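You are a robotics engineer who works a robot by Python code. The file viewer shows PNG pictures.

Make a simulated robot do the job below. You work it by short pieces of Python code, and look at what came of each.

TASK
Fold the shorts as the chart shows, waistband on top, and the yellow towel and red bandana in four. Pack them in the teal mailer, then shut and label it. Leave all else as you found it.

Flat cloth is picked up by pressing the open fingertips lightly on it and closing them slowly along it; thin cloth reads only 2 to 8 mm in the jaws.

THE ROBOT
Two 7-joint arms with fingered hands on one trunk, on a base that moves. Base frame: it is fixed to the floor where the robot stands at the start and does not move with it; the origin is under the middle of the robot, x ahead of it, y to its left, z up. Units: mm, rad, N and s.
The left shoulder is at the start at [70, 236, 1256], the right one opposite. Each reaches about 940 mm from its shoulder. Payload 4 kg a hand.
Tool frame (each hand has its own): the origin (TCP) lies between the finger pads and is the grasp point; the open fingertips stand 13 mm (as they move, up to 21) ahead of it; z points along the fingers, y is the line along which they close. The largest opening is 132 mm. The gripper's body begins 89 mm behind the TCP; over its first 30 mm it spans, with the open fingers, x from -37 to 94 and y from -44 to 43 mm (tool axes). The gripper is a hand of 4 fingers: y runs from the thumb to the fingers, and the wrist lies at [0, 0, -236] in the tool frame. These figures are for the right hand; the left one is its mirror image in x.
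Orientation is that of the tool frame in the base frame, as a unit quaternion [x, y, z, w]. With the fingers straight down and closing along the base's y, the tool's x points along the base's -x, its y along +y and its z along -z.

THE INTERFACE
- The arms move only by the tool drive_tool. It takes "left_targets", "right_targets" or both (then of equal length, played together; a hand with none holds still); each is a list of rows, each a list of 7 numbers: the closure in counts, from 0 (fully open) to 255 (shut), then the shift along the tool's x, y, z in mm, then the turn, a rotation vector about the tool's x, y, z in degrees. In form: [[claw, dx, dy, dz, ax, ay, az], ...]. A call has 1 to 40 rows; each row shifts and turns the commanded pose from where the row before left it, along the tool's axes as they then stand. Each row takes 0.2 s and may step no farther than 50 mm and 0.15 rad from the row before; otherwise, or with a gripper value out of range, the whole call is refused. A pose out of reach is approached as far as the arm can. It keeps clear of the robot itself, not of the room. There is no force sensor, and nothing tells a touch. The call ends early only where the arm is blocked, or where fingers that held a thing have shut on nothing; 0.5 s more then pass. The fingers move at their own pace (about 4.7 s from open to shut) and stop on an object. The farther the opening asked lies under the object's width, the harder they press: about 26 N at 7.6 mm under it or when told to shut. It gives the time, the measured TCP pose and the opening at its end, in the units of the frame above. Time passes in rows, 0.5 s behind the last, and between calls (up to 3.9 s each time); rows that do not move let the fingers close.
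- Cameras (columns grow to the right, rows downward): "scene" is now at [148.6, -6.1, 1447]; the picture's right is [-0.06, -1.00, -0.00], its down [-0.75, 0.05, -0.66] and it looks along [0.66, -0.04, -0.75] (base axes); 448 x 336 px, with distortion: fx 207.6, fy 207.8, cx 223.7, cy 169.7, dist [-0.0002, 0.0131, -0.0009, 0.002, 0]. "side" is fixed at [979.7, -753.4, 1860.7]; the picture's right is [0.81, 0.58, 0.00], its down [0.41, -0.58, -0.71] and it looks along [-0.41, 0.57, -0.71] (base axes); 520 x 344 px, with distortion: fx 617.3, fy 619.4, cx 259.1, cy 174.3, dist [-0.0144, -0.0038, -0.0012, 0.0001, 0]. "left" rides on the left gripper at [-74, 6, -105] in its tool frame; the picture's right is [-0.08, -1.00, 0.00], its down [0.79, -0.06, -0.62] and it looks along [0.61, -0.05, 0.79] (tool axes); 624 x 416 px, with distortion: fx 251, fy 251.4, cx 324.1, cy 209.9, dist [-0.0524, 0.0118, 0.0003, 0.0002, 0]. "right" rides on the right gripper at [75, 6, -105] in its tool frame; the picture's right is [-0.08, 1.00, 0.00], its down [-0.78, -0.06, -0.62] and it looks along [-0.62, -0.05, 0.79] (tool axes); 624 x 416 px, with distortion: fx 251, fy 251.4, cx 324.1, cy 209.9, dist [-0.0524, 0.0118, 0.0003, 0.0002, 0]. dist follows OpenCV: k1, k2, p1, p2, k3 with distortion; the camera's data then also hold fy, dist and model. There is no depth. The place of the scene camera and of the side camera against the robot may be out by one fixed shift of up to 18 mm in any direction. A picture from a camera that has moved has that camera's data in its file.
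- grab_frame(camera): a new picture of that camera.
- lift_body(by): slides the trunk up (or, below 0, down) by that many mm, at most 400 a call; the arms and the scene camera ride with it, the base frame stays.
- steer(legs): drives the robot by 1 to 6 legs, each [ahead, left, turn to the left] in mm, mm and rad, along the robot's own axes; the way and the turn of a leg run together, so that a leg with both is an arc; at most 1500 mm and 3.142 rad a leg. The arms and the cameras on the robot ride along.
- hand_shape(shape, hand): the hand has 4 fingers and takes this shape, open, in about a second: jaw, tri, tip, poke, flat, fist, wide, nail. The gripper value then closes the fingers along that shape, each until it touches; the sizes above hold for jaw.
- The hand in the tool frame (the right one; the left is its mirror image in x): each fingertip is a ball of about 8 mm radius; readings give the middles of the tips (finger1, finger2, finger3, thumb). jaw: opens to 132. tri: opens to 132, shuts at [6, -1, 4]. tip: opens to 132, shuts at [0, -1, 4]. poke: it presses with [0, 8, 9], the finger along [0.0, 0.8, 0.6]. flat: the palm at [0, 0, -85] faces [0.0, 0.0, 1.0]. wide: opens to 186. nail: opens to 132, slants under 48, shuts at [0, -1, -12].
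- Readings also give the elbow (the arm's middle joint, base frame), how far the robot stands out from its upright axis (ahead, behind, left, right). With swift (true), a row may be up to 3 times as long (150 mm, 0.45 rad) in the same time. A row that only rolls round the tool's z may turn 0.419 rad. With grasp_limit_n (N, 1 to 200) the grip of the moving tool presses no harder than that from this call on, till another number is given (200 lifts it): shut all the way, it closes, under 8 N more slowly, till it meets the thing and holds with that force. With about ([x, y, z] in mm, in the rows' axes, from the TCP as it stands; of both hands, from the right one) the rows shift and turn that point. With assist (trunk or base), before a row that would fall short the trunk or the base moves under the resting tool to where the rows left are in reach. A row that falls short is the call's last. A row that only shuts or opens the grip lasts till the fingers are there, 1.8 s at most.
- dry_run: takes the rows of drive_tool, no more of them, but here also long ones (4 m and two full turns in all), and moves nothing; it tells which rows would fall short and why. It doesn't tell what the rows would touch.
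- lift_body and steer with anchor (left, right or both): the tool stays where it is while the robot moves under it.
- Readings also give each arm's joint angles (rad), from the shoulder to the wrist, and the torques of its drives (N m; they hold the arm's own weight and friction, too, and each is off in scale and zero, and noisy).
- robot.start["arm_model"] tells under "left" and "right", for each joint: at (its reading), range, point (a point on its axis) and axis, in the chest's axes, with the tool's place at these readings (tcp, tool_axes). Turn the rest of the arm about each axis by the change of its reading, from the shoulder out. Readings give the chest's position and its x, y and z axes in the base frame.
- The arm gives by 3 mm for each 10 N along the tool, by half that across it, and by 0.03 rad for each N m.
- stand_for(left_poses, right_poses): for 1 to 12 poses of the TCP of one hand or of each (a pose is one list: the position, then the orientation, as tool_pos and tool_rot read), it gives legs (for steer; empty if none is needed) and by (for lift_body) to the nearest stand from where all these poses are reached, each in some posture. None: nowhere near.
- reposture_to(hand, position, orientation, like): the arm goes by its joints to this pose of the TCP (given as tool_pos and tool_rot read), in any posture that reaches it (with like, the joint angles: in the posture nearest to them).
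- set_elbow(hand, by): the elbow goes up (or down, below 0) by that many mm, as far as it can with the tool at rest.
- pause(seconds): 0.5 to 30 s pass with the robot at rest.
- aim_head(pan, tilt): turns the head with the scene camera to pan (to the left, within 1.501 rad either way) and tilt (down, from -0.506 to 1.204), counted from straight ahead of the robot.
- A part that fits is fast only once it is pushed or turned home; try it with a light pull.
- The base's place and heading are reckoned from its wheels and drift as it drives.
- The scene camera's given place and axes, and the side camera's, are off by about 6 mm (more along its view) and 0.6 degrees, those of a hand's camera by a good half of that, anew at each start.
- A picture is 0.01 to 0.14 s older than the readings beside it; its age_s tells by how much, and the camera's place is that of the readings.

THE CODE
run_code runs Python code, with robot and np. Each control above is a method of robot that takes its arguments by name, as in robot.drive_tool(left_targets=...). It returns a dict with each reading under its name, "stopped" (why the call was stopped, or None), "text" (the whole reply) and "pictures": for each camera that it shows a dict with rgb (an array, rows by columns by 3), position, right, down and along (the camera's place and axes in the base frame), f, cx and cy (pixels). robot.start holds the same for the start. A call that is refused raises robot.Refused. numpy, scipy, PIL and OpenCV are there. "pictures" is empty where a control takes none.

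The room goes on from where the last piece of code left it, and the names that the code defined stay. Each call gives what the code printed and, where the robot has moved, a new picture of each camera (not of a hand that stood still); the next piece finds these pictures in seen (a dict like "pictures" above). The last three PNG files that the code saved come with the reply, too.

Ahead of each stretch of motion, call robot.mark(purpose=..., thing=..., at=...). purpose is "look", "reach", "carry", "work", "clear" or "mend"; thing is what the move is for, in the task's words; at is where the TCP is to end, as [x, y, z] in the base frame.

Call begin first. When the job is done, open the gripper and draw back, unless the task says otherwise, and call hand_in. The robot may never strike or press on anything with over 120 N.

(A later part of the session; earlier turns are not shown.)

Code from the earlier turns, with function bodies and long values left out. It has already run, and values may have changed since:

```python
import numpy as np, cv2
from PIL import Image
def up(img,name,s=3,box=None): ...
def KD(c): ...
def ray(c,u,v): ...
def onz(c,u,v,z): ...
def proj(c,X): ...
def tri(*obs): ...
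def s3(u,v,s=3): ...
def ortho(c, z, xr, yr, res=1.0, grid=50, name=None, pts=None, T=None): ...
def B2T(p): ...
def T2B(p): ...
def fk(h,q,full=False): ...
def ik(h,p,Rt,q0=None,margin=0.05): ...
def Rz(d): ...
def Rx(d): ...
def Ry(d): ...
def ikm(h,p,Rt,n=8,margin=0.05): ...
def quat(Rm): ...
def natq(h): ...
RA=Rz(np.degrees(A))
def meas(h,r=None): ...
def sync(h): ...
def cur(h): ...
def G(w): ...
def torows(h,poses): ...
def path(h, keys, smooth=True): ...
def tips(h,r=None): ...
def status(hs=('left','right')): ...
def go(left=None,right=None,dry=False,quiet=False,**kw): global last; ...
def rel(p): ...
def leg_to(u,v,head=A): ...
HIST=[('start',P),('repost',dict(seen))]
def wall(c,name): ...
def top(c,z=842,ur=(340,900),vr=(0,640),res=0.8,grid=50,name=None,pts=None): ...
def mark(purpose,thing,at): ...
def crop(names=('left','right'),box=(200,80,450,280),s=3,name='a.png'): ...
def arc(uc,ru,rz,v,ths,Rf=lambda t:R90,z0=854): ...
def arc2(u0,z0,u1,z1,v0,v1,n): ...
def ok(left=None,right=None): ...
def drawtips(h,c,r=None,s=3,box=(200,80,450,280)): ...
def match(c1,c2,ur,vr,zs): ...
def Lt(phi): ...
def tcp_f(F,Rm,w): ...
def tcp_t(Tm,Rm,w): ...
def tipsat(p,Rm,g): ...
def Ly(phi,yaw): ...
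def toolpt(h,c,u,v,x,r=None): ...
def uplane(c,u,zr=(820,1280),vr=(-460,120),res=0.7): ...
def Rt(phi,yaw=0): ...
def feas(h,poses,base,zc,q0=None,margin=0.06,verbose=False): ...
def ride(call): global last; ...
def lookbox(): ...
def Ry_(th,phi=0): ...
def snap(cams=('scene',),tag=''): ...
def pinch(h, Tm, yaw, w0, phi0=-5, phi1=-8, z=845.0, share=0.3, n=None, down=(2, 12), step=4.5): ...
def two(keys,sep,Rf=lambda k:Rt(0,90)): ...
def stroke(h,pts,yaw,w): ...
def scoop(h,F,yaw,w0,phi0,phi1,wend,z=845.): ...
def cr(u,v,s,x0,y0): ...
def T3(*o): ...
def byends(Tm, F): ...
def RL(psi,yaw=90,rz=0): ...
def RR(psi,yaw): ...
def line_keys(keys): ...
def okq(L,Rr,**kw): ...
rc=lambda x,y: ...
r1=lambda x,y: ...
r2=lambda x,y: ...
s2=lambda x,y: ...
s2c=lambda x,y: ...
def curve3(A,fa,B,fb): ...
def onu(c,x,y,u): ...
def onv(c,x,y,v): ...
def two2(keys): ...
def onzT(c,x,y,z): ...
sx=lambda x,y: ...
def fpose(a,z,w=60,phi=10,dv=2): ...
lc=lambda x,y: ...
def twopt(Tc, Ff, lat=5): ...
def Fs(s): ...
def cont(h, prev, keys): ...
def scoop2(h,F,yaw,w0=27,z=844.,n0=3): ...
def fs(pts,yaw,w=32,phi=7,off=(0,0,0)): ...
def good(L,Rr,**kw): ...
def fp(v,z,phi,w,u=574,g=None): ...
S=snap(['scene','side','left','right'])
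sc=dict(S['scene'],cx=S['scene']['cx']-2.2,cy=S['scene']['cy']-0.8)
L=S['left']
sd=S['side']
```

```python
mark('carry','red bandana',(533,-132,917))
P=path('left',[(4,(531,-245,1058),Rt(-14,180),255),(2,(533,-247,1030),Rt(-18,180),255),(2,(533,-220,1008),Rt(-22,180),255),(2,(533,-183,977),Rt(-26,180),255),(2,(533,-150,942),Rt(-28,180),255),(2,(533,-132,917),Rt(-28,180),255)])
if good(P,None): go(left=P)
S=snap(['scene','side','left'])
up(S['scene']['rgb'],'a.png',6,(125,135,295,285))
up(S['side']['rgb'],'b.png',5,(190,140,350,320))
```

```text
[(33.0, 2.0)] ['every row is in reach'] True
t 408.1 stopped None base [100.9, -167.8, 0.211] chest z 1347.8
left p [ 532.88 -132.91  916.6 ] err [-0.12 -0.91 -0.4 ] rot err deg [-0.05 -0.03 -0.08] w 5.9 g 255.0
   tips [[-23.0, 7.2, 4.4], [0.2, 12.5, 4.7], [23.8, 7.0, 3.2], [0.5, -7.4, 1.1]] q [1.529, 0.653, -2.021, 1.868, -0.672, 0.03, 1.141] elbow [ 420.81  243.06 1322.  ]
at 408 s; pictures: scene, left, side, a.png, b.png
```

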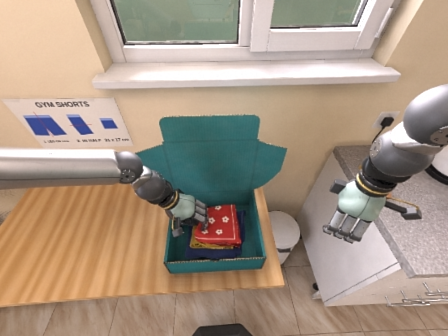

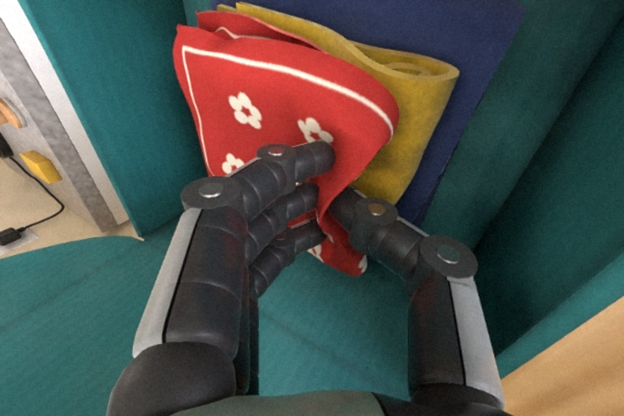

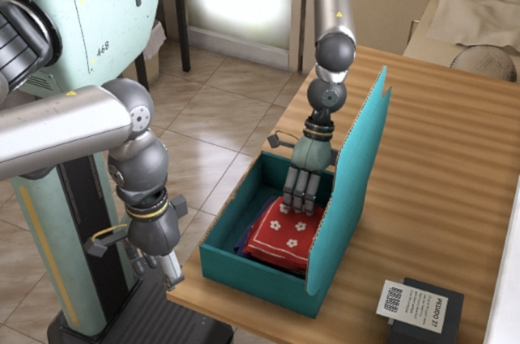

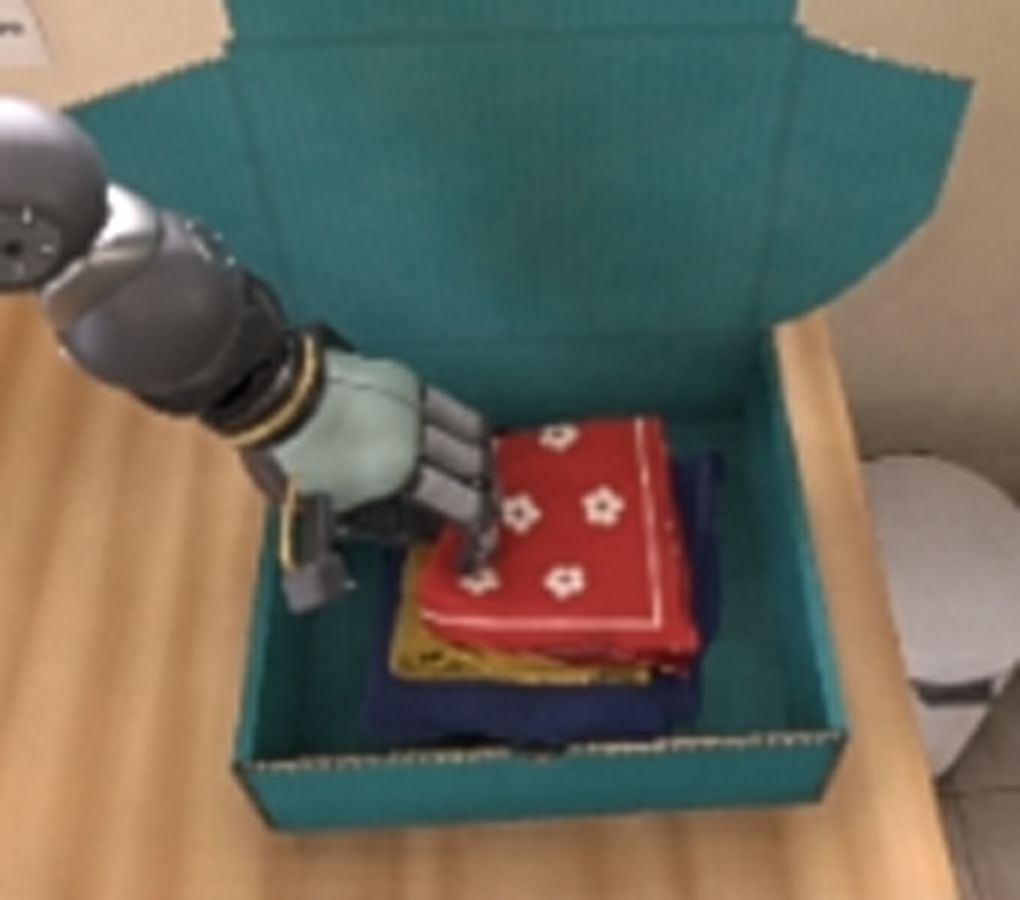

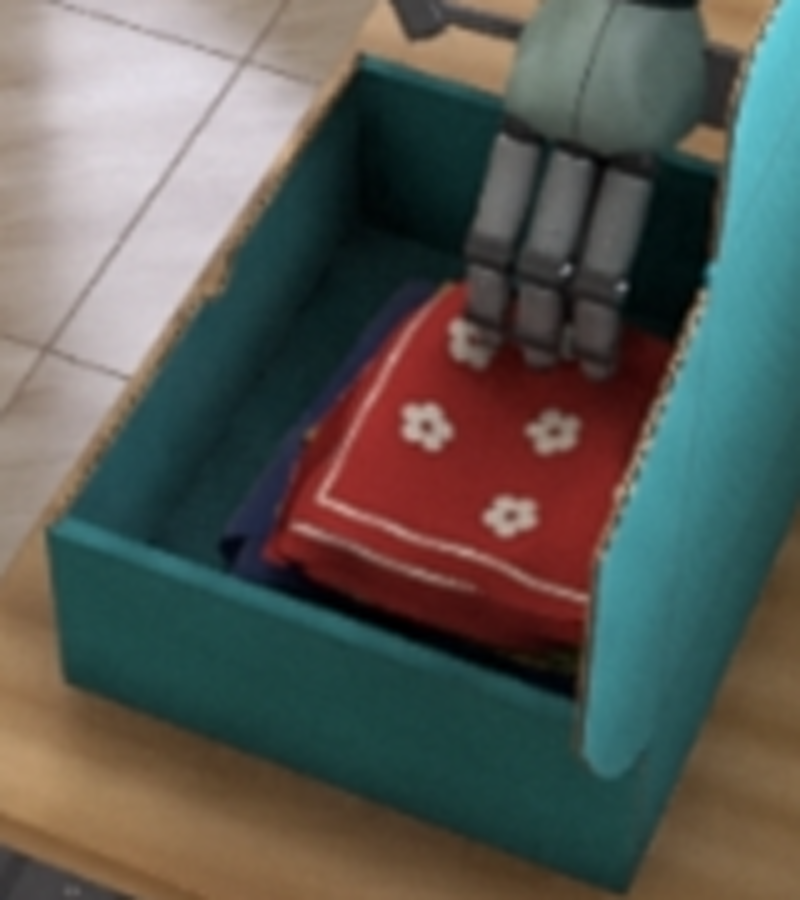

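```python
mark('clear','red bandana',(530,-60,1060))
P=path('left',[(2,(533,-127,915),Rt(-28,180),255),(4,(533,-125,916),Rt(-27,180),G(26)),(3,(533,-103,927),Rt(-20,180),G(26)),(2,(533,-92,955),Rt(-15,180),G(26)),(5,(530,-60,1060),Rt(-8,160),G(34))])
if good(P,None): go(left=P)
S=snap(['scene','side','left','right'])
up(S['scene']['rgb'],'a.png',6,(125,105,295,285))
up(S['side']['rgb'],'b.png',5,(190,140,350,320))
```

```text
[(25.9, 4.2)] ['every row is in reach'] True
t 411.9 stopped None base [100.9, -167.8, 0.211] chest z 1344.8
left p [ 529.49  -61.61 1059.8 ] err [-0.51 -1.61 -0.2 ] rot err deg [ 0.15 -0.15  0.15] w 34.0 g 189.0
   tips [[-23.5, 25.6, 4.2], [0.3, 25.2, 5.4], [23.0, 25.5, 4.9], [0.0, -27.0, 3.8]] q [1.965, 0.593, -2.0, 1.997, -1.133, 0.281, 1.044] elbow [ 414.06  225.88 1450.  ]
at 412 s; pictures: scene, left, side, a.png, b.png
```

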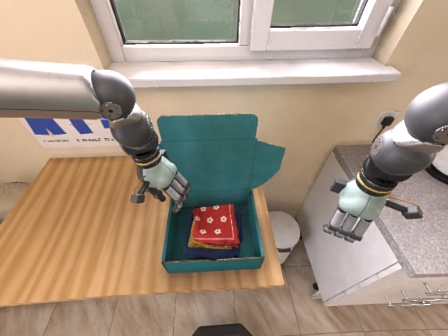

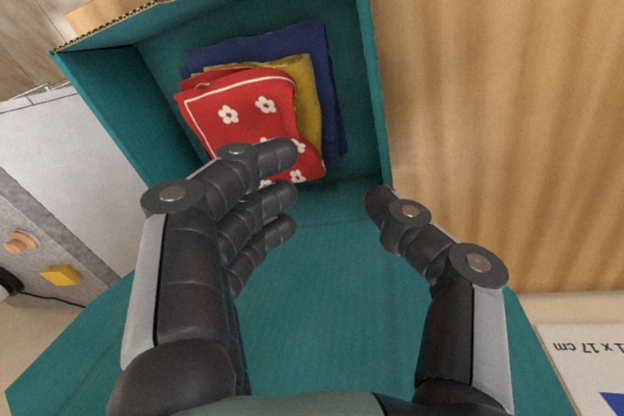

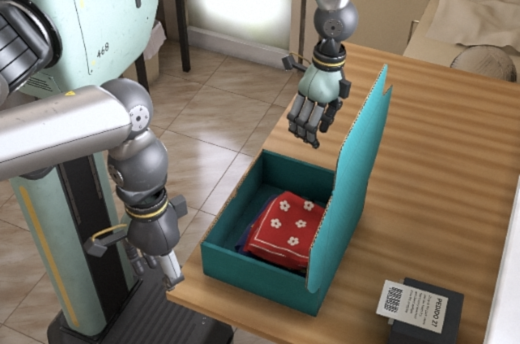

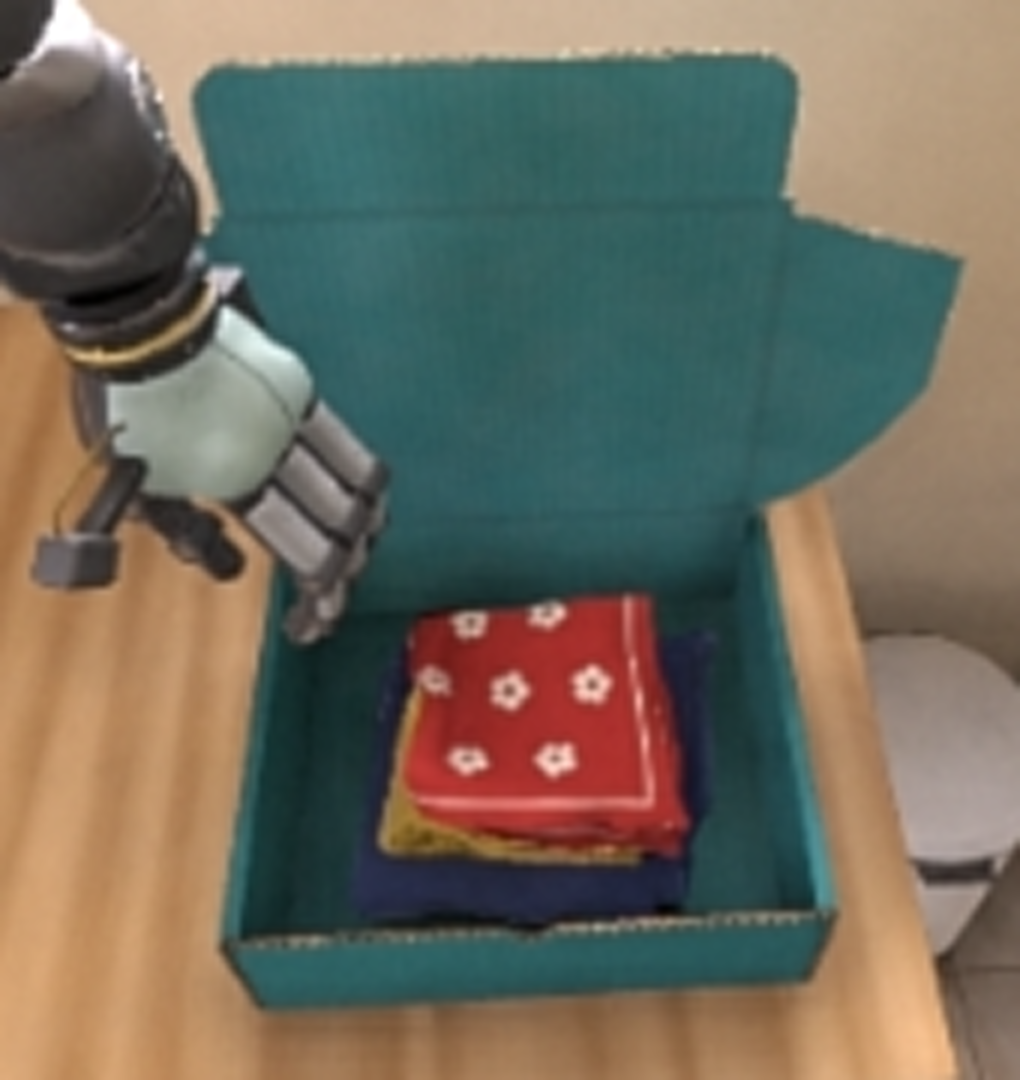

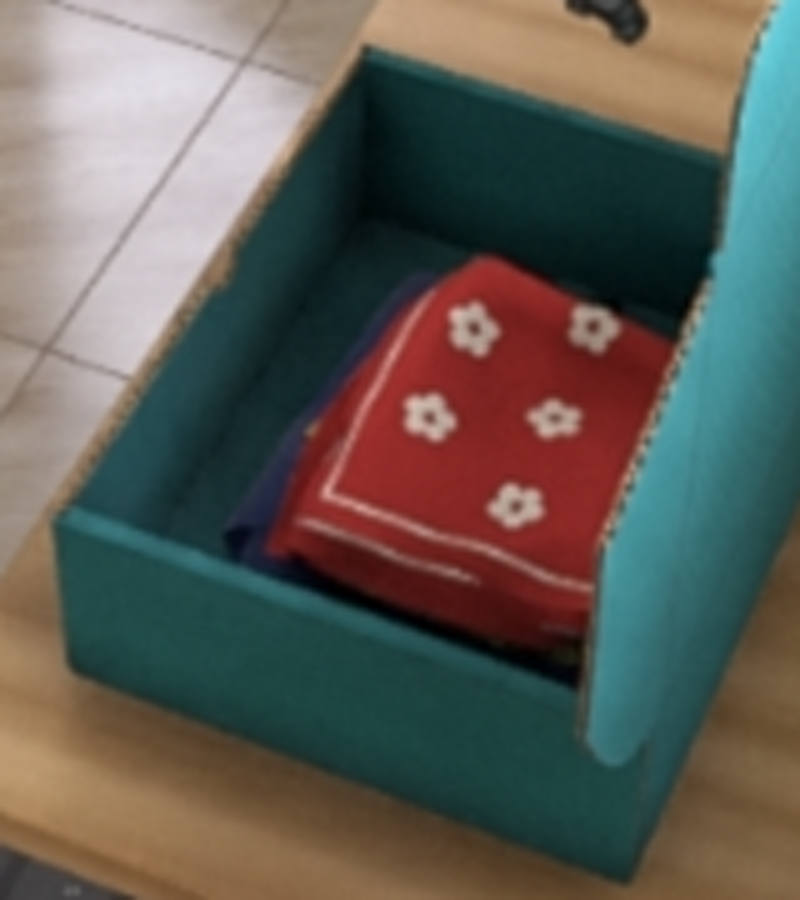

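```python
sc=dict(S['scene'],cx=S['scene']['cx']-2.2,cy=S['scene']['cy']-0.8);L=S['left'];sd=S['side'];R_=S['right']
def z6(x,y): return (125+(x+.5)/6-.5,105+(y+.5)/6-.5)
def z5(x,y): return (190+(x+.5)/5-.5,140+(y+.5)/5-.5)
print('near fold corner',T3((L,293,78),(sc,*z6(408,785))),T3((L,293,78),(sd,*z5(485,258))),T3((sc,*z6(408,785)),(sd,*z5(485,258))))
for nm,a,b,c in [('fl1',(265,104),(468,760),(473,330)),('fl2',(228,114),(556,759),(429,417)),('fl3',(299,146),(433,682),(594,327)),('line corner',(186,102),(652,806),(325,495))]:
    print(nm,T3((L,*a),(sc,*z6(*b))),T3((L,*a),(sd,*z5(*c))),T3((sc,*z6(*b)),(sd,*z5(*c))))
up(L['rgb'],'a.png',4,(160,0,400,210))
up(S['side']['rgb'],'b.png',4,(280,50,470,344))
up(R_['rgb'],'c.png',4,(210,160,430,380))
```

```text
near fold corner (array([ 490.02, -109.88,  904.55]), [3.6, 3.6]) (array([ 491.84, -101.72,  916.47]), [6.0, 6.0]) (array([ 493.72, -108.07,  917.22]), [7.7, 7.7])
fl1 (array([ 503.  , -143.57,  908.55]), [0.5, 0.5]) (array([ 504.67, -139.2 ,  914.93]), [3.3, 3.3]) (array([ 504.9 , -141.09,  913.41]), [4.5, 4.5])
fl2 (array([ 502.86, -190.47,  905.15]), [0.3, 0.3]) (array([ 504.81, -185.84,  910.41]), [3.2, 3.2]) (array([ 504.98, -187.74,  908.96]), [4.3, 4.3])
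fl3 (array([ 553.6 , -124.07,  905.1 ]), [1.2, 1.2]) (array([ 552.05, -119.44,  917.35]), [1.7, 1.7]) (array([ 550.56, -121.53,  915.45]), [4.6, 4.6])
line corner (array([ 479.48, -240.44,  894.18]), [0.1, 0.1]) (array([ 481.17, -233.1 ,  902.6 ]), [2.2, 2.2]) (array([ 480.08, -236.57,  902.08]), [5.0, 5.0])
at 412 s; pictures: a.png, b.png, c.png
```

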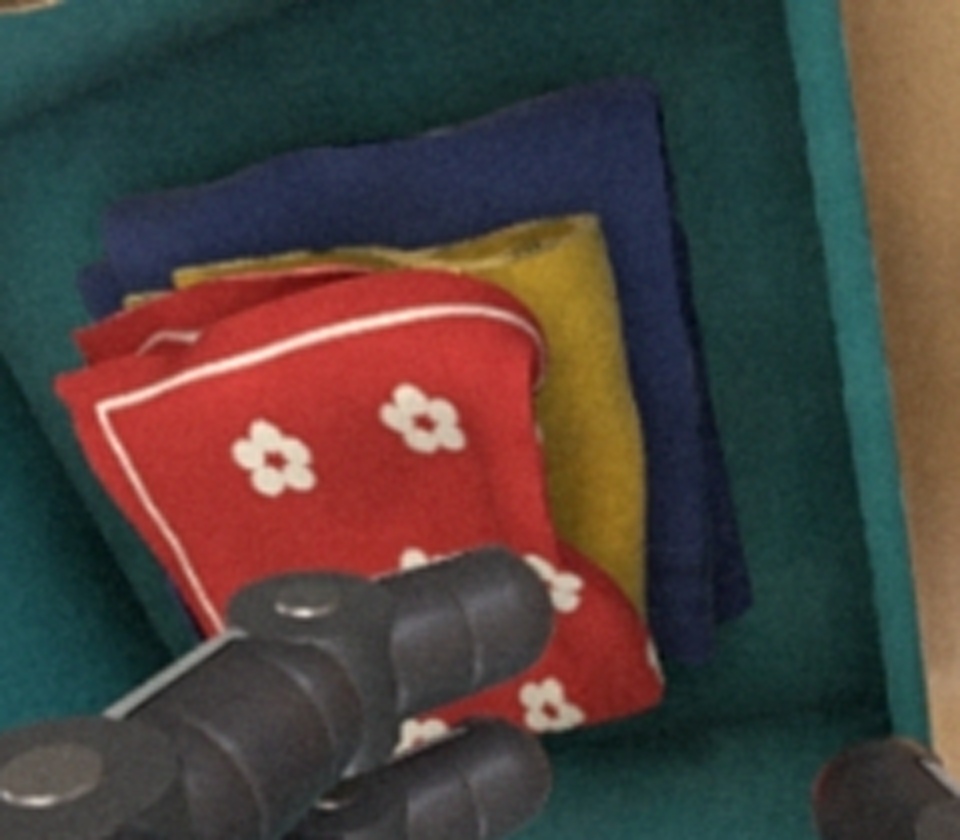

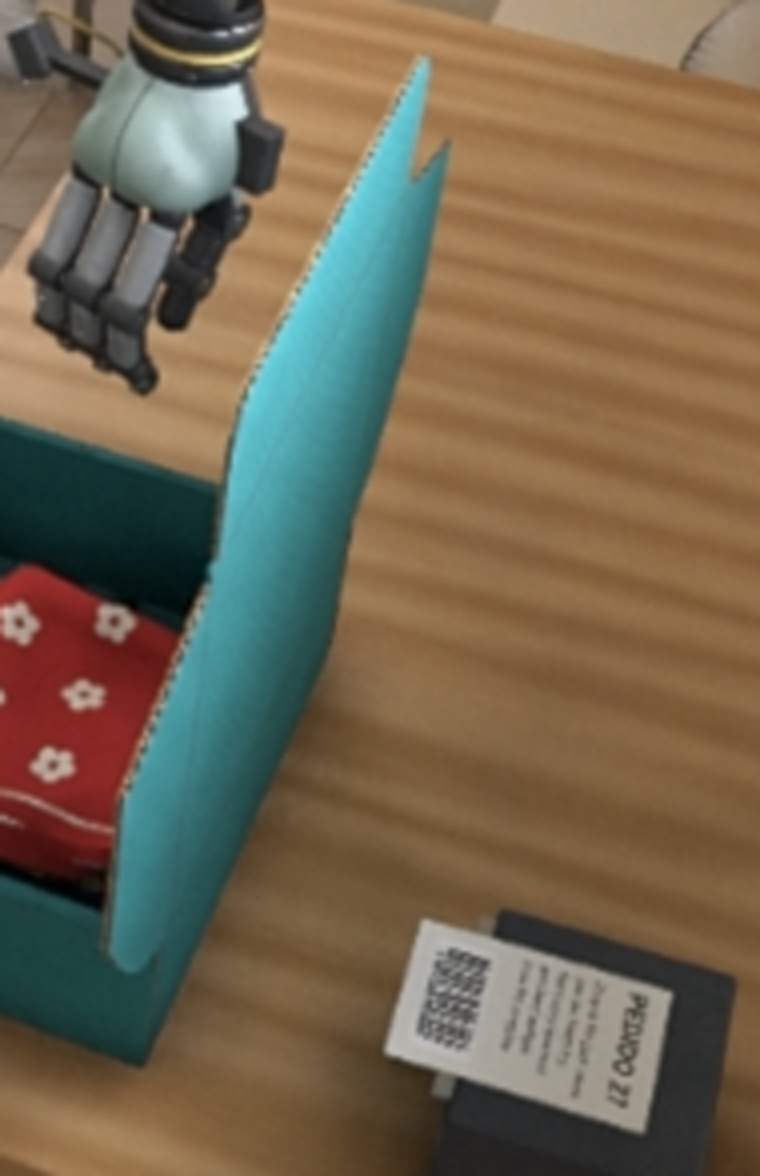

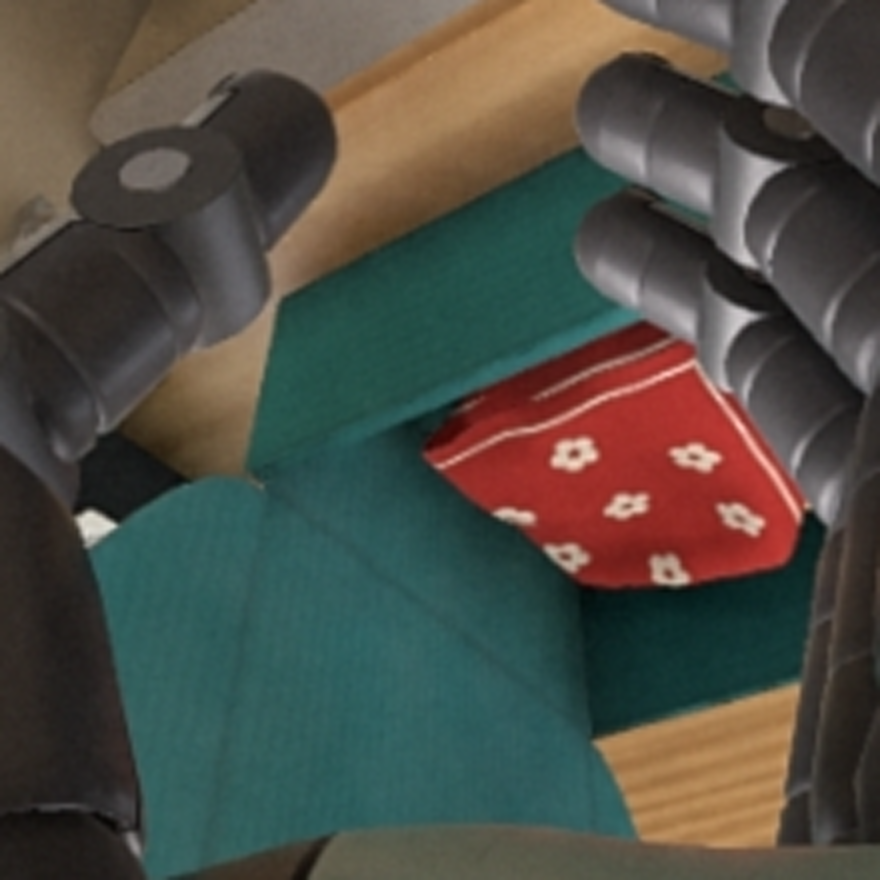

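```python
def s4(x,y): return (280+(x+.5)/4-.5,50+(y+.5)/4-.5)
def r4(x,y): return (210+(x+.5)/4-.5,160+(y+.5)/4-.5)
print('R wing top outer',T3((sc,*z6(962,262)),(L,6,389)),T3((sc,*z6(962,262)),(sd,*s4(121,795))),T3((L,6,389),(sd,*s4(121,795))))
print('R wing root top',T3((sc,*z6(795,203)),(sd,*s4(210,572))))
print('L wing root top',T3((sc,*z6(217,220)),(sd,*s4(413,180))))
print('R hinge corner',T3((sc,*z6(757,507)),(R_,*r4(264,485))))
print('L hinge corner',T3((L,392,190),(R_,*r4(594,738))))
print('front right top',T3((sc,*z6(836,911)),(L,52,52)),T3((sc,*z6(836,911)),(sd,*z5(52,515))))
print('front left top',T3((sc,*z6(221,943)),(sd,*z5(363,47))))
def planeimg(c,u,vr=(-440,100),zr=(900,1280),res=0.5,name=None):
    vs=np.arange(vr[1],vr[0],-res);zs=np.arange(zr[1],zr[0],-res)
    V,Z=np.meshgrid(vs,zs);X=np.stack([np.full(V.size,float(u)),V.ravel(),Z.ravel()],1)@RA.T
    p=np.array(proj(c,X))
    if p.shape[0]==2 and p.shape[1]!=2: p=p.T
    im=cv2.remap(c['rgb'],p[:,0].reshape(V.shape).astype(np.float32),p[:,1].reshape(V.shape).astype(np.float32),cv2.INTER_CUBIC)
    im=np.ascontiguousarray(im)
    for v in range(int(np.ceil(vr[0]/50)*50),vr[1],50):
        x=int((vr[1]-v)/res);im[::4,x]=255;cv2.putText(im,str(v),(x+2,12),0,0.45,(255,0,0),1)
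    for z in range(int(np.ceil(zr[0]/50)*50)+50,zr[1],50):
        y=int((zr[1]-z)/res);im[y,::4]=255;cv2.putText(im,str(z),(2,y-2),0,0.45,(255,0,0),1)
    if name: Image.fromarray(im).save(name)
    return im
planeimg(sc,645,name='a.png');planeimg(L,645,name='b.png');planeimg(R_,645,name='c.png');
```

```text
R wing top outer (array([ 636.25, -391.75, 1132.9 ]), [0.6, 0.6]) (array([ 640.72, -389.81, 1132.34]), [4.6, 4.6]) (array([ 640.01, -388.83, 1133.86]), [4.2, 4.2])
R wing root top (array([ 643.09, -305.39, 1170.95]), [4.7, 4.7])
L wing root top (array([ 648.3 ,  -43.78, 1171.15]), [6.8, 6.8])
R hinge corner (array([ 636.44, -314.72,  938.92]), [1.3, 1.3])
L hinge corner (array([630.52, -32.87, 927.37]), [11.7, 11.7])
front right top (array([ 404.51, -316.94,  936.62]), [2.4, 2.4]) (array([ 405.7 , -315.4 ,  944.36]), [1.9, 1.9])
front left top (array([408.08, -31.41, 942.88]), [3.7, 3.7])
at 412 s; pictures: a.png, b.png, c.png
```

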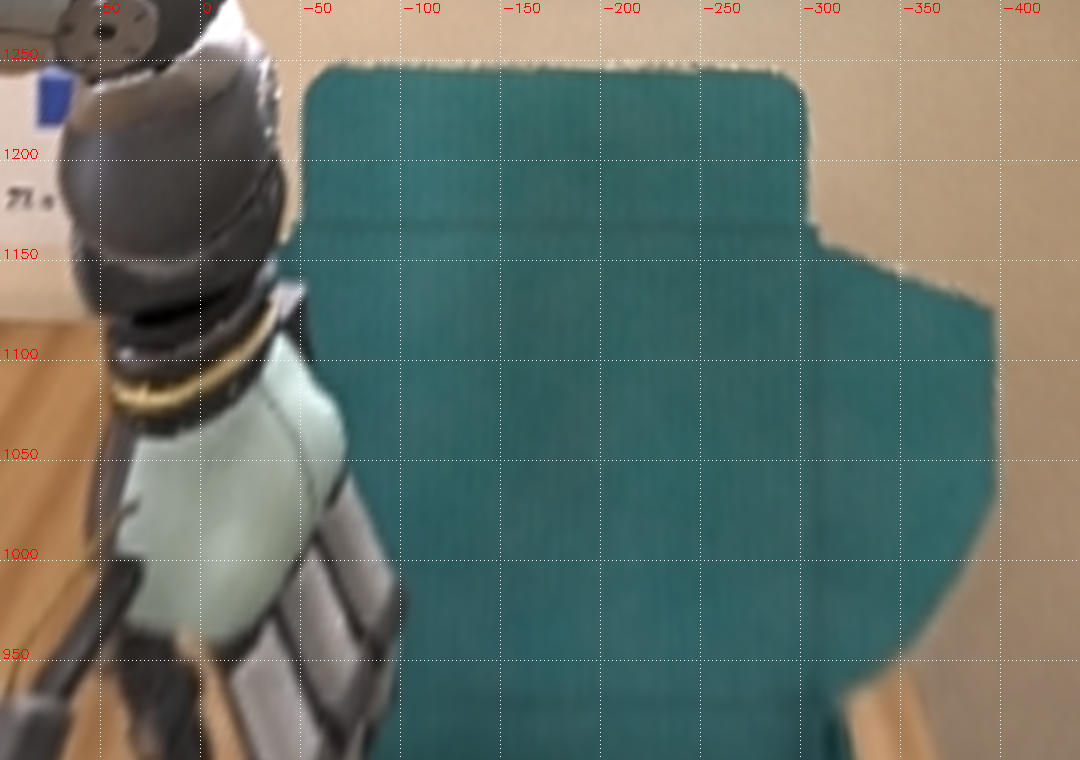

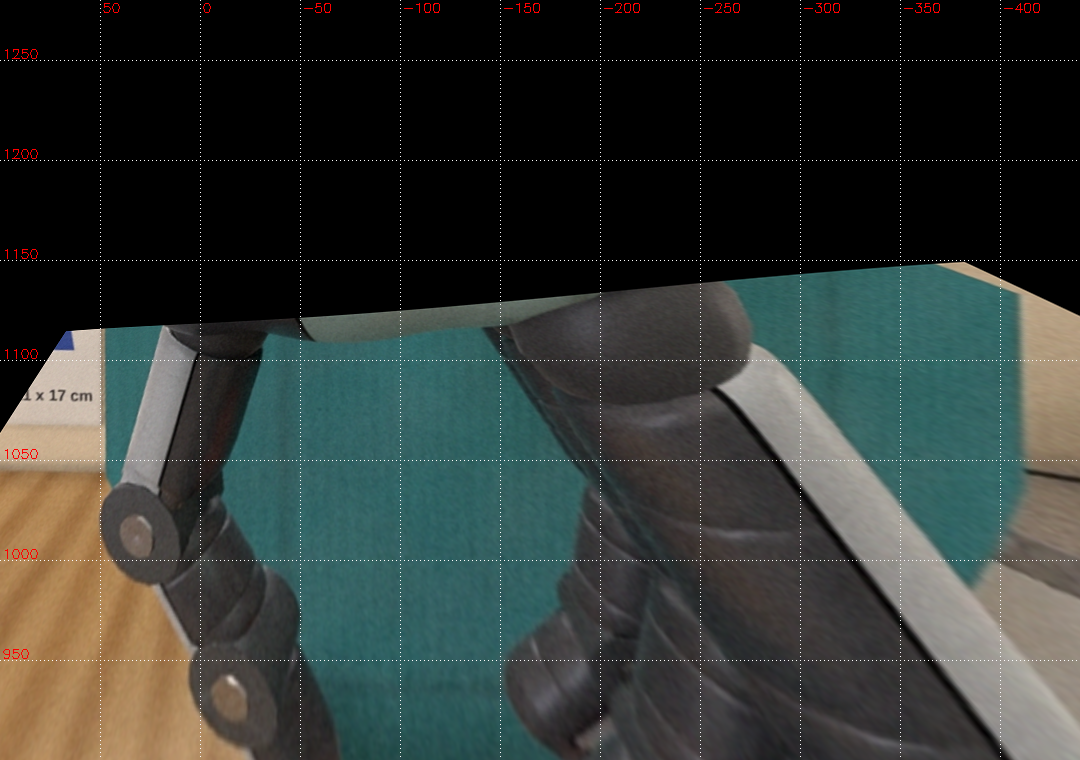

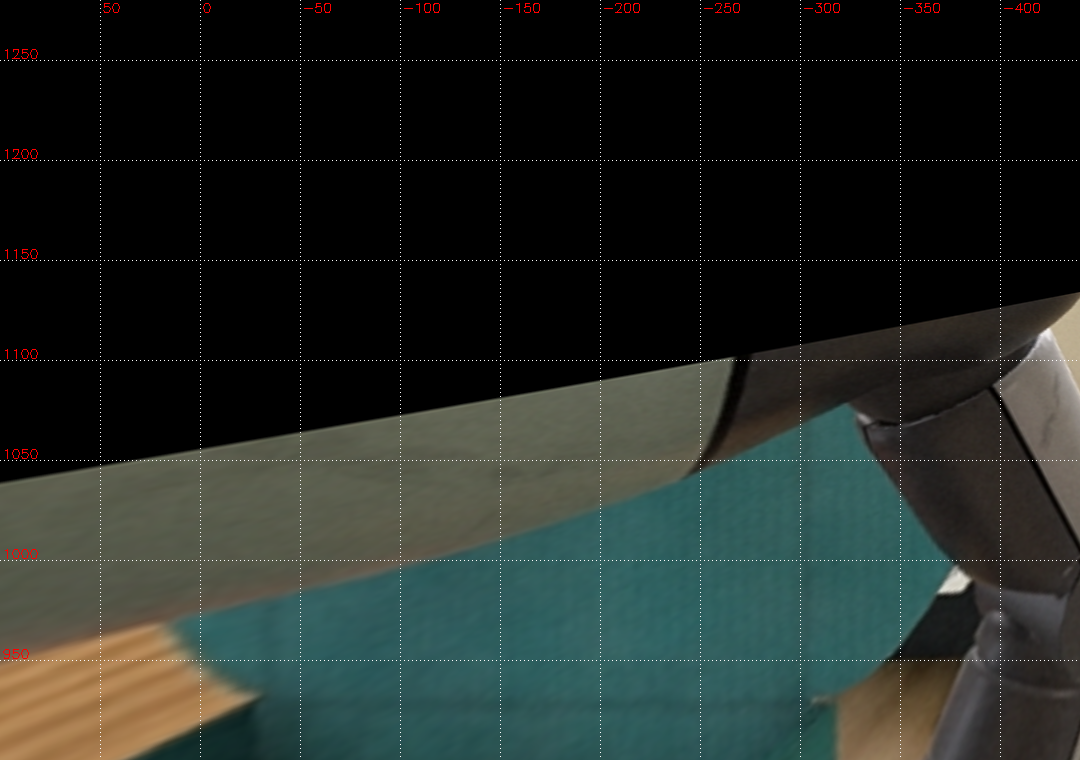

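```python
LID=dict(u=640.,z=933.,vl=-44.,vr=-307.)
def wing(s,beta,psi,out=58,along=178,tau=15,du=0):
    Ml=Ry(-psi);Mw=Rz(s*beta);vh=LID['vl'] if s>0 else LID['vr']
    p=np.array([LID['u'],vh,LID['z']])+Ml@(Mw@np.array([du,s*out,along]))
    return p,Ml@Mw@Rx(-s*tau)@Rt(0,90)
seq=[(0,0),(30,0),(60,0),(90,5),(108,15),(100,30),(95,45),(93,55)]
for bu,zc in [(64,1345),(0,1345),(-45,1345),(-45,1400),(-80,1345),(-45,1280)]:
    print('---',bu,zc)
    for h,s in(('left',1),('right',-1)):
        ps=[wing(s,0,0,out=72,along=235)]+[wing(s,b,p) for b,p in seq]
        print(h,feas(h,ps,(bu,-180),zc,verbose=(bu==-45 and zc==1345)))
```

```text
--- 64 1345
left (np.float64(120.7), array([ 1.96, -0.34, -2.51,  2.45, -1.41, -0.81,  2.94]))
right (np.float64(119.0), array([ 1.96, -0.34, -2.51,  2.45, -1.41, -0.83,  2.94]))
--- 0 1345
left (np.float64(39.7), array([ 1.29,  0.55, -2.18,  2.3 , -0.8 , -1.91,  1.35]))
right (np.float64(37.9), array([ 1.27,  0.54, -2.16,  2.29, -0.78, -1.91,  1.32]))
--- -45 1345
   [ 640.   28. 1168.] [ 2.13  0.31 -2.51  1.08 -0.86  0.99 -0.65] 0.0 [ 323.68  144.1  1502.77]
   [ 640.   14. 1111.] [ 2.03  0.32 -2.46  1.11 -0.81  0.88 -0.61] 0.0 [ 335.9   147.72 1474.5 ]
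   [ 611.      6.23 1111.  ] [ 2.08  0.5  -2.29  1.44 -0.88  0.53 -0.02] 0.0 [ 310.62  200.89 1483.74]
   [ 589.77  -15.   1111.  ] [ 2.09  0.52 -2.19  1.62 -0.97  0.29  0.6 ] 0.0 [ 307.14  205.93 1485.48]
   [ 566.71  -44.   1105.27] [ 2.07  0.45 -2.11  1.78 -1.08  0.04  1.3 ] 0.0 [ 316.86  184.09 1487.27]
   [ 540.65  -61.92 1090.66] [ 2.04  0.38 -2.09  1.96 -1.16 -0.23  1.85] 0.0 [ 327.71  160.47 1483.89]
   [ 501.53  -54.07 1058.59] [ 1.98  0.34 -2.21  2.23 -1.2  -0.72  2.06] 0.0 [ 340.21  146.88 1464.24]
   [ 473.28  -49.06 1018.01] [ 1.89 -0.02 -2.51  2.27 -1.41 -1.07  2.62] 17.8 [ 362.17   30.44 1431.77]
   [460.97 -47.04 987.65] [ 1.31  0.55 -2.1   2.21 -0.98 -1.78  1.48] 0.0 [ 321.61  213.79 1251.4 ]
left (np.float64(17.8), array([ 1.31,  0.55, -2.1 ,  2.21, -0.98, -1.78,  1.48]))
   [ 640. -379. 1168.] [ 2.13  0.3  -2.49  1.08 -0.86  0.99 -0.64] 0.0 [ 324.69 -500.29 1502.81]
   [ 640. -365. 1111.] [ 2.03  0.31 -2.45  1.11 -0.81  0.87 -0.59] 0.0 [ 337.07 -503.5  1474.4 ]
   [ 611.   -357.23 1111.  ] [ 2.08  0.49 -2.28  1.43 -0.88  0.53 -0.01] 0.0 [ 312.85 -556.15 1483.59]
   [ 589.77 -336.   1111.  ] [ 2.08  0.5  -2.18  1.62 -0.98  0.29  0.61] 0.0 [ 309.96 -560.26 1485.31]
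   [ 566.71 -307.   1105.27] [ 2.06  0.44 -2.1   1.78 -1.09  0.04  1.31] 0.0 [ 319.8  -537.17 1486.95]
   [ 540.65 -289.08 1090.66] [ 2.04  0.36 -2.08  1.95 -1.17 -0.22  1.87] 0.0 [ 330.46 -512.42 1483.49]
   [ 501.53 -296.93 1058.59] [ 1.98  0.31 -2.2   2.22 -1.22 -0.71  2.08] 0.0 [ 342.88 -496.33 1464.56]
   [ 473.28 -301.94 1018.01] [ 1.9  -0.07 -2.51  2.26 -1.41 -1.03  2.66] 17.5 [ 359.83 -373.39 1434.68]
   [ 460.97 -303.96  987.65] [ 1.29  0.54 -2.07  2.2  -0.97 -1.79  1.45] 0.0 [ 321.18 -570.04 1245.06]
right (np.float64(17.5), array([ 1.29,  0.54, -2.07,  2.2 , -0.97, -1.79,  1.45]))
--- -45 1400
left (np.float64(0.0), array([ 1.26,  0.42, -2.21,  2.04, -1.1 , -1.8 ,  1.73]))
right (np.float64(0.0), array([ 1.23,  0.42, -2.17,  2.03, -1.11, -1.81,  1.71]))
--- -80 1345
left (np.float64(0.2), array([ 1.23,  0.53, -1.93,  2.09, -1.39, -1.74,  1.76]))
right (np.float64(0.1), array([ 1.21,  0.52, -1.91,  2.08, -1.37, -1.74,  1.71]))
--- -45 1280
left (np.float64(58.1), array([ 1.94,  0.1 , -2.51,  2.37, -1.41, -1.24,  2.53]))
right (np.float64(57.8), array([ 2.01, -0.08, -2.51,  2.36, -1.41, -1.04,  2.68]))
at 412 s; pictures: none, as the robot has not moved
```

```python
def flap(theta,psi,v=-175,s=58,piv=0,obl=0,yaw=90):
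    # pinch on the front flap; piv: hand lags behind the flap's direction; obl: wrist swung to the side within the flap's plane (+ = to the left)
    H=np.array([LID['u'],v,LID['z']])+Ry(-psi)@np.array([0,0,233.])
    p=H+Ry(-psi-theta)@np.array([0,0,s])
    return p,Ry(-psi-theta+piv)@Rx(-obl)@Rt(0,yaw)
for bu,zc in [(-70,1345),(-70,1400),(-90,1345),(-70,1450)]:
    print('---',bu,zc)
    h,s='right',-1
    ps=[wing(s,0,0,out=72,along=235)]+[wing(s,b,p) for b,p in seq[:-1]]+[wing(s,93,50)]
    w,q=feas(h,ps,(bu,-180),zc);print('wing',w,q)
    for obl in(0,-30,-45,-60):
        for yaw in (90,-90):
            ps=[flap(t,40,v=-235,piv=p,obl=obl,yaw=yaw) for t,p in [(0,0),(20,5),(40,10),(60,15),(80,20),(100,25),(120,30),(130,30)]]
            q0=q.copy()
            if yaw<0: q0[6]=2.8
            w0,q0=feas(h,ps[:1],(bu,-180),zc,q0)
            print(obl,yaw,w0,q0,feas(h,ps,(bu,-180),zc,q0))
```

```text
--- -70 1345
wing 26.3 [ 1.78  0.05 -2.51  2.17 -1.41 -1.23  2.49]
0 90 0.0 [ 2.26  0.23 -2.05  2.24 -1.19 -0.29  0.39] (np.float64(204.0), array([ 1.53, -0.01, -2.51,  1.68, -0.57, -1.95, -0.1 ]))
0 -90 72.1 [ 1.74  0.61 -1.52  2.2  -1.41 -0.43  2.94] (np.float64(203.9), array([ 1.54, -0.01, -2.51,  1.7 , -0.49, -1.95,  2.94]))
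-30 90 0.0 [ 2.21  0.78 -2.26  2.35 -0.47 -0.38 -0.38] (np.float64(0.2), array([ 0.17,  0.4 , -0.88,  1.4 ,  0.64,  0.93, -2.94]))
-30 -90 0.0 [ 2.01  0.87 -2.    2.35 -0.65 -0.39  2.72] (np.float64(0.2), array([ 0.01, -0.02,  0.02,  1.34, -0.93,  0.86, -0.79]))
-45 90 145.8 [ 2.08 -0.1  -2.51  2.45 -1.41 -1.54  1.4 ] (np.float64(201.8), array([ 1.67,  0.03, -2.51,  2.01, -1.37, -1.95,  0.15]))
-45 -90 0.0 [ 1.92  1.05 -2.08  2.28 -0.32 -0.16  2.38] (np.float64(0.0), array([ 0.78,  0.56, -1.92,  1.26,  1.41,  0.52,  0.71]))
-60 90 174.8 [ 2.01 -0.02 -2.51  2.45 -1.41 -1.74  1.42] (np.float64(217.9), array([ 1.71,  0.03, -2.51,  2.1 , -1.41, -1.95,  0.04]))
-60 -90 0.0 [ 1.8   1.1  -2.11  2.15 -0.08  0.16  2.21] (np.float64(0.0), array([ 0.97,  0.66, -2.07,  1.34,  1.24,  0.61,  0.7 ]))
--- -70 1400
wing 0.0 [ 1.35  0.41 -2.15  2.04 -1.19 -1.6   1.77]
0 90 0.0 [ 1.95  0.27 -1.92  2.21 -1.41 -0.5   0.38] (np.float64(175.4), array([ 0.8 , -0.34, -2.51,  0.28, -1.11, -1.95,  0.7 ]))
0 -90 63.5 [ 1.54  0.6  -1.51  2.2  -1.41 -0.65  2.94] (np.float64(196.4), array([ 0.89, -0.34, -2.51,  0.47, -0.39, -1.95,  2.94]))
-30 90 0.0 [ 1.75  0.9  -1.91  2.31 -0.6  -0.51 -0.6 ] (np.float64(0.0), array([ 0.37,  0.23, -1.28,  0.85,  1.41,  0.9 , -2.31]))
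-30 -90 0.0 [ 1.59  0.93 -1.71  2.31 -0.71 -0.52  2.51] (np.float64(0.0), array([ 0.37,  0.23, -1.28,  0.85,  1.41,  0.9 ,  0.83]))
-45 90 140.4 [ 1.98 -0.07 -2.51  2.45 -1.41 -1.53  1.32] (np.float64(215.0), array([ 1.53, -0.  , -2.51,  1.85, -1.4 , -1.95,  0.18]))
-45 -90 0.0 [ 1.49  1.08 -1.76  2.23 -0.37 -0.22  2.19] (np.float64(0.0), array([ 0.57,  0.43, -1.64,  0.97,  1.38,  0.76,  0.81]))
-60 90 177.1 [ 1.92 -0.   -2.51  2.45 -1.41 -1.72  1.34] (np.float64(232.7), array([ 1.57,  0.01, -2.51,  1.98, -1.41, -1.95,  0.02]))
-60 -90 0.0 [ 1.4   1.12 -1.79  2.09 -0.16  0.14  2.04] (np.float64(0.0), array([ 0.71,  0.6 , -1.74,  1.15,  1.1 ,  0.84,  0.66]))
--- -90 1345
wing 5.5 [ 1.29  0.53 -1.86  2.11 -1.41 -1.55  1.71]
0 90 0.0 [ 2.04  0.33 -1.84  2.16 -1.41 -0.37  0.27] (np.float64(191.4), array([ 1.48, -0.04, -2.51,  1.55, -0.6 , -1.95, -0.05]))
0 -90 61.3 [ 1.76  0.57 -1.55  2.13 -1.41 -0.43  2.94] (np.float64(191.3), array([ 1.5 , -0.04, -2.51,  1.59, -0.48, -1.95,  2.94]))
-30 90 0.0 [ 1.6   0.91 -1.51  2.27 -0.9  -0.4  -0.53] (np.float64(0.0), array([ 0.54,  0.39, -1.54,  1.11,  1.41,  0.61, -2.42]))
-30 -90 0.0 [ 1.46  0.9  -1.35  2.27 -0.99 -0.42  2.59] (np.float64(0.0), array([ 0.49,  0.4 , -1.44,  1.15,  1.32,  0.68,  0.67]))
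-45 90 0.0 [ 1.52  1.07 -1.59  2.21 -0.54 -0.14 -0.84] (np.float64(0.0), array([ 0.67,  0.57, -1.66,  1.24,  1.21,  0.67, -2.48]))
-45 -90 0.0 [ 1.36  1.06 -1.39  2.21 -0.63 -0.16  2.28] (np.float64(0.0), array([ 0.59,  0.58, -1.5 ,  1.29,  1.07,  0.75,  0.57]))
-60 90 184.7 [ 2.04 -0.02 -2.51  2.45 -1.41 -1.71  1.44] (np.float64(219.2), array([ 1.69,  0.02, -2.51,  2.04, -1.41, -1.95,  0.08]))
-60 -90 0.0 [ 1.21  1.11 -1.34  2.08 -0.43  0.16  2.1 ] (np.float64(0.0), array([ 0.7 ,  0.72, -1.5 ,  1.38,  0.73,  0.83,  0.45]))
--- -70 1450
wing 0.0 [ 1.4   0.24 -2.41  1.91 -0.97 -1.55  1.83]
0 90 0.0 [ 1.99  0.16 -2.15  2.18 -1.2  -0.57  0.42] (np.float64(142.8), array([ 0.75, -0.34, -2.51,  0.29, -1.07, -1.95,  0.66]))
0 -90 51.3 [ 1.37  0.57 -1.51  2.17 -1.41 -0.84  2.94] (np.float64(175.5), array([ 0.82, -0.34, -2.51,  0.45, -0.38, -1.95,  2.94]))
-30 90 0.0 [ 1.99  0.7  -2.45  2.27 -0.15 -0.55 -0.64] (np.float64(0.0), array([ 0.27,  0.05, -0.78,  0.64,  1.04,  1.38, -2.5 ]))
-30 -90 0.0 [ 1.7   0.87 -2.07  2.27 -0.39 -0.57  2.4 ] (np.float64(0.0), array([ 0.27,  0.05, -0.78,  0.64,  1.04,  1.38,  0.65]))
-45 90 144.4 [ 1.86 -0.04 -2.51  2.4  -1.41 -1.54  1.23] (np.float64(225.2), array([ 1.38, -0.04, -2.51,  1.69, -1.41, -1.95,  0.21]))
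-45 -90 0.0 [ 1.61  1.01 -2.1   2.18 -0.11 -0.22  2.11] (np.float64(0.0), array([ 0.39,  0.23, -1.18,  0.68,  1.21,  1.19,  0.8 ]))
-60 90 184.1 [ 1.8   0.01 -2.51  2.39 -1.41 -1.73  1.26] (np.float64(245.8), array([ 1.44, -0.02, -2.51,  1.85, -1.41, -1.95,  0.02]))
-60 -90 0.0 [ 1.52  1.03 -2.11  2.02  0.07  0.16  2.01] (np.float64(0.0), array([ 0.59,  0.39, -1.62,  0.75,  1.27,  1.  ,  0.87]))
at 412 s; pictures: none, as the robot has not moved
```

```python
im=cv2.resize(S['side']['rgb'],None,fx=2,fy=2,interpolation=cv2.INTER_CUBIC)
pts=[(u,v,0) for u in(-230,-370) for v in(-480,-180,120)]
p=np.array(proj(S['side'],np.array([T2B(x) for x in pts])));print(p)
for x,y in p: cv2.circle(im,(int(2*x),int(2*y)),5,(255,0,0),2)
Image.fromarray(im).save('a.png')
im=cv2.resize(S['right']['rgb'],None,fx=1.5,fy=1.5,interpolation=cv2.INTER_CUBIC)
p=np.array(proj(S['right'],np.array([T2B(x) for x in pts])));print(p)
for x,y in p: cv2.circle(im,(int(1.5*x),int(1.5*y)),5,(255,0,0),2)
Image.fromarray(im).save('b.png')
print(type(HIST),len(HIST))
up(robot.start['pictures']['side']['rgb'],'c.png',2)
```

```text
[[ 14.34 406.39]
 [ 71.79 328.59]
 [119.88 263.5 ]
 [-20.84 388.84]
 [ 38.58 314.08]
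 [ 88.52 251.31]]
[[ 497.32  -89.81]
 [ 513.36   10.27]
 [ 525.4    82.34]
 [ 549.8  -133.2 ]
 [ 554.46  -16.07]
 [ 560.36   63.14]]
<class 'list'> 116
at 412 s; pictures: a.png, b.png, c.png
```

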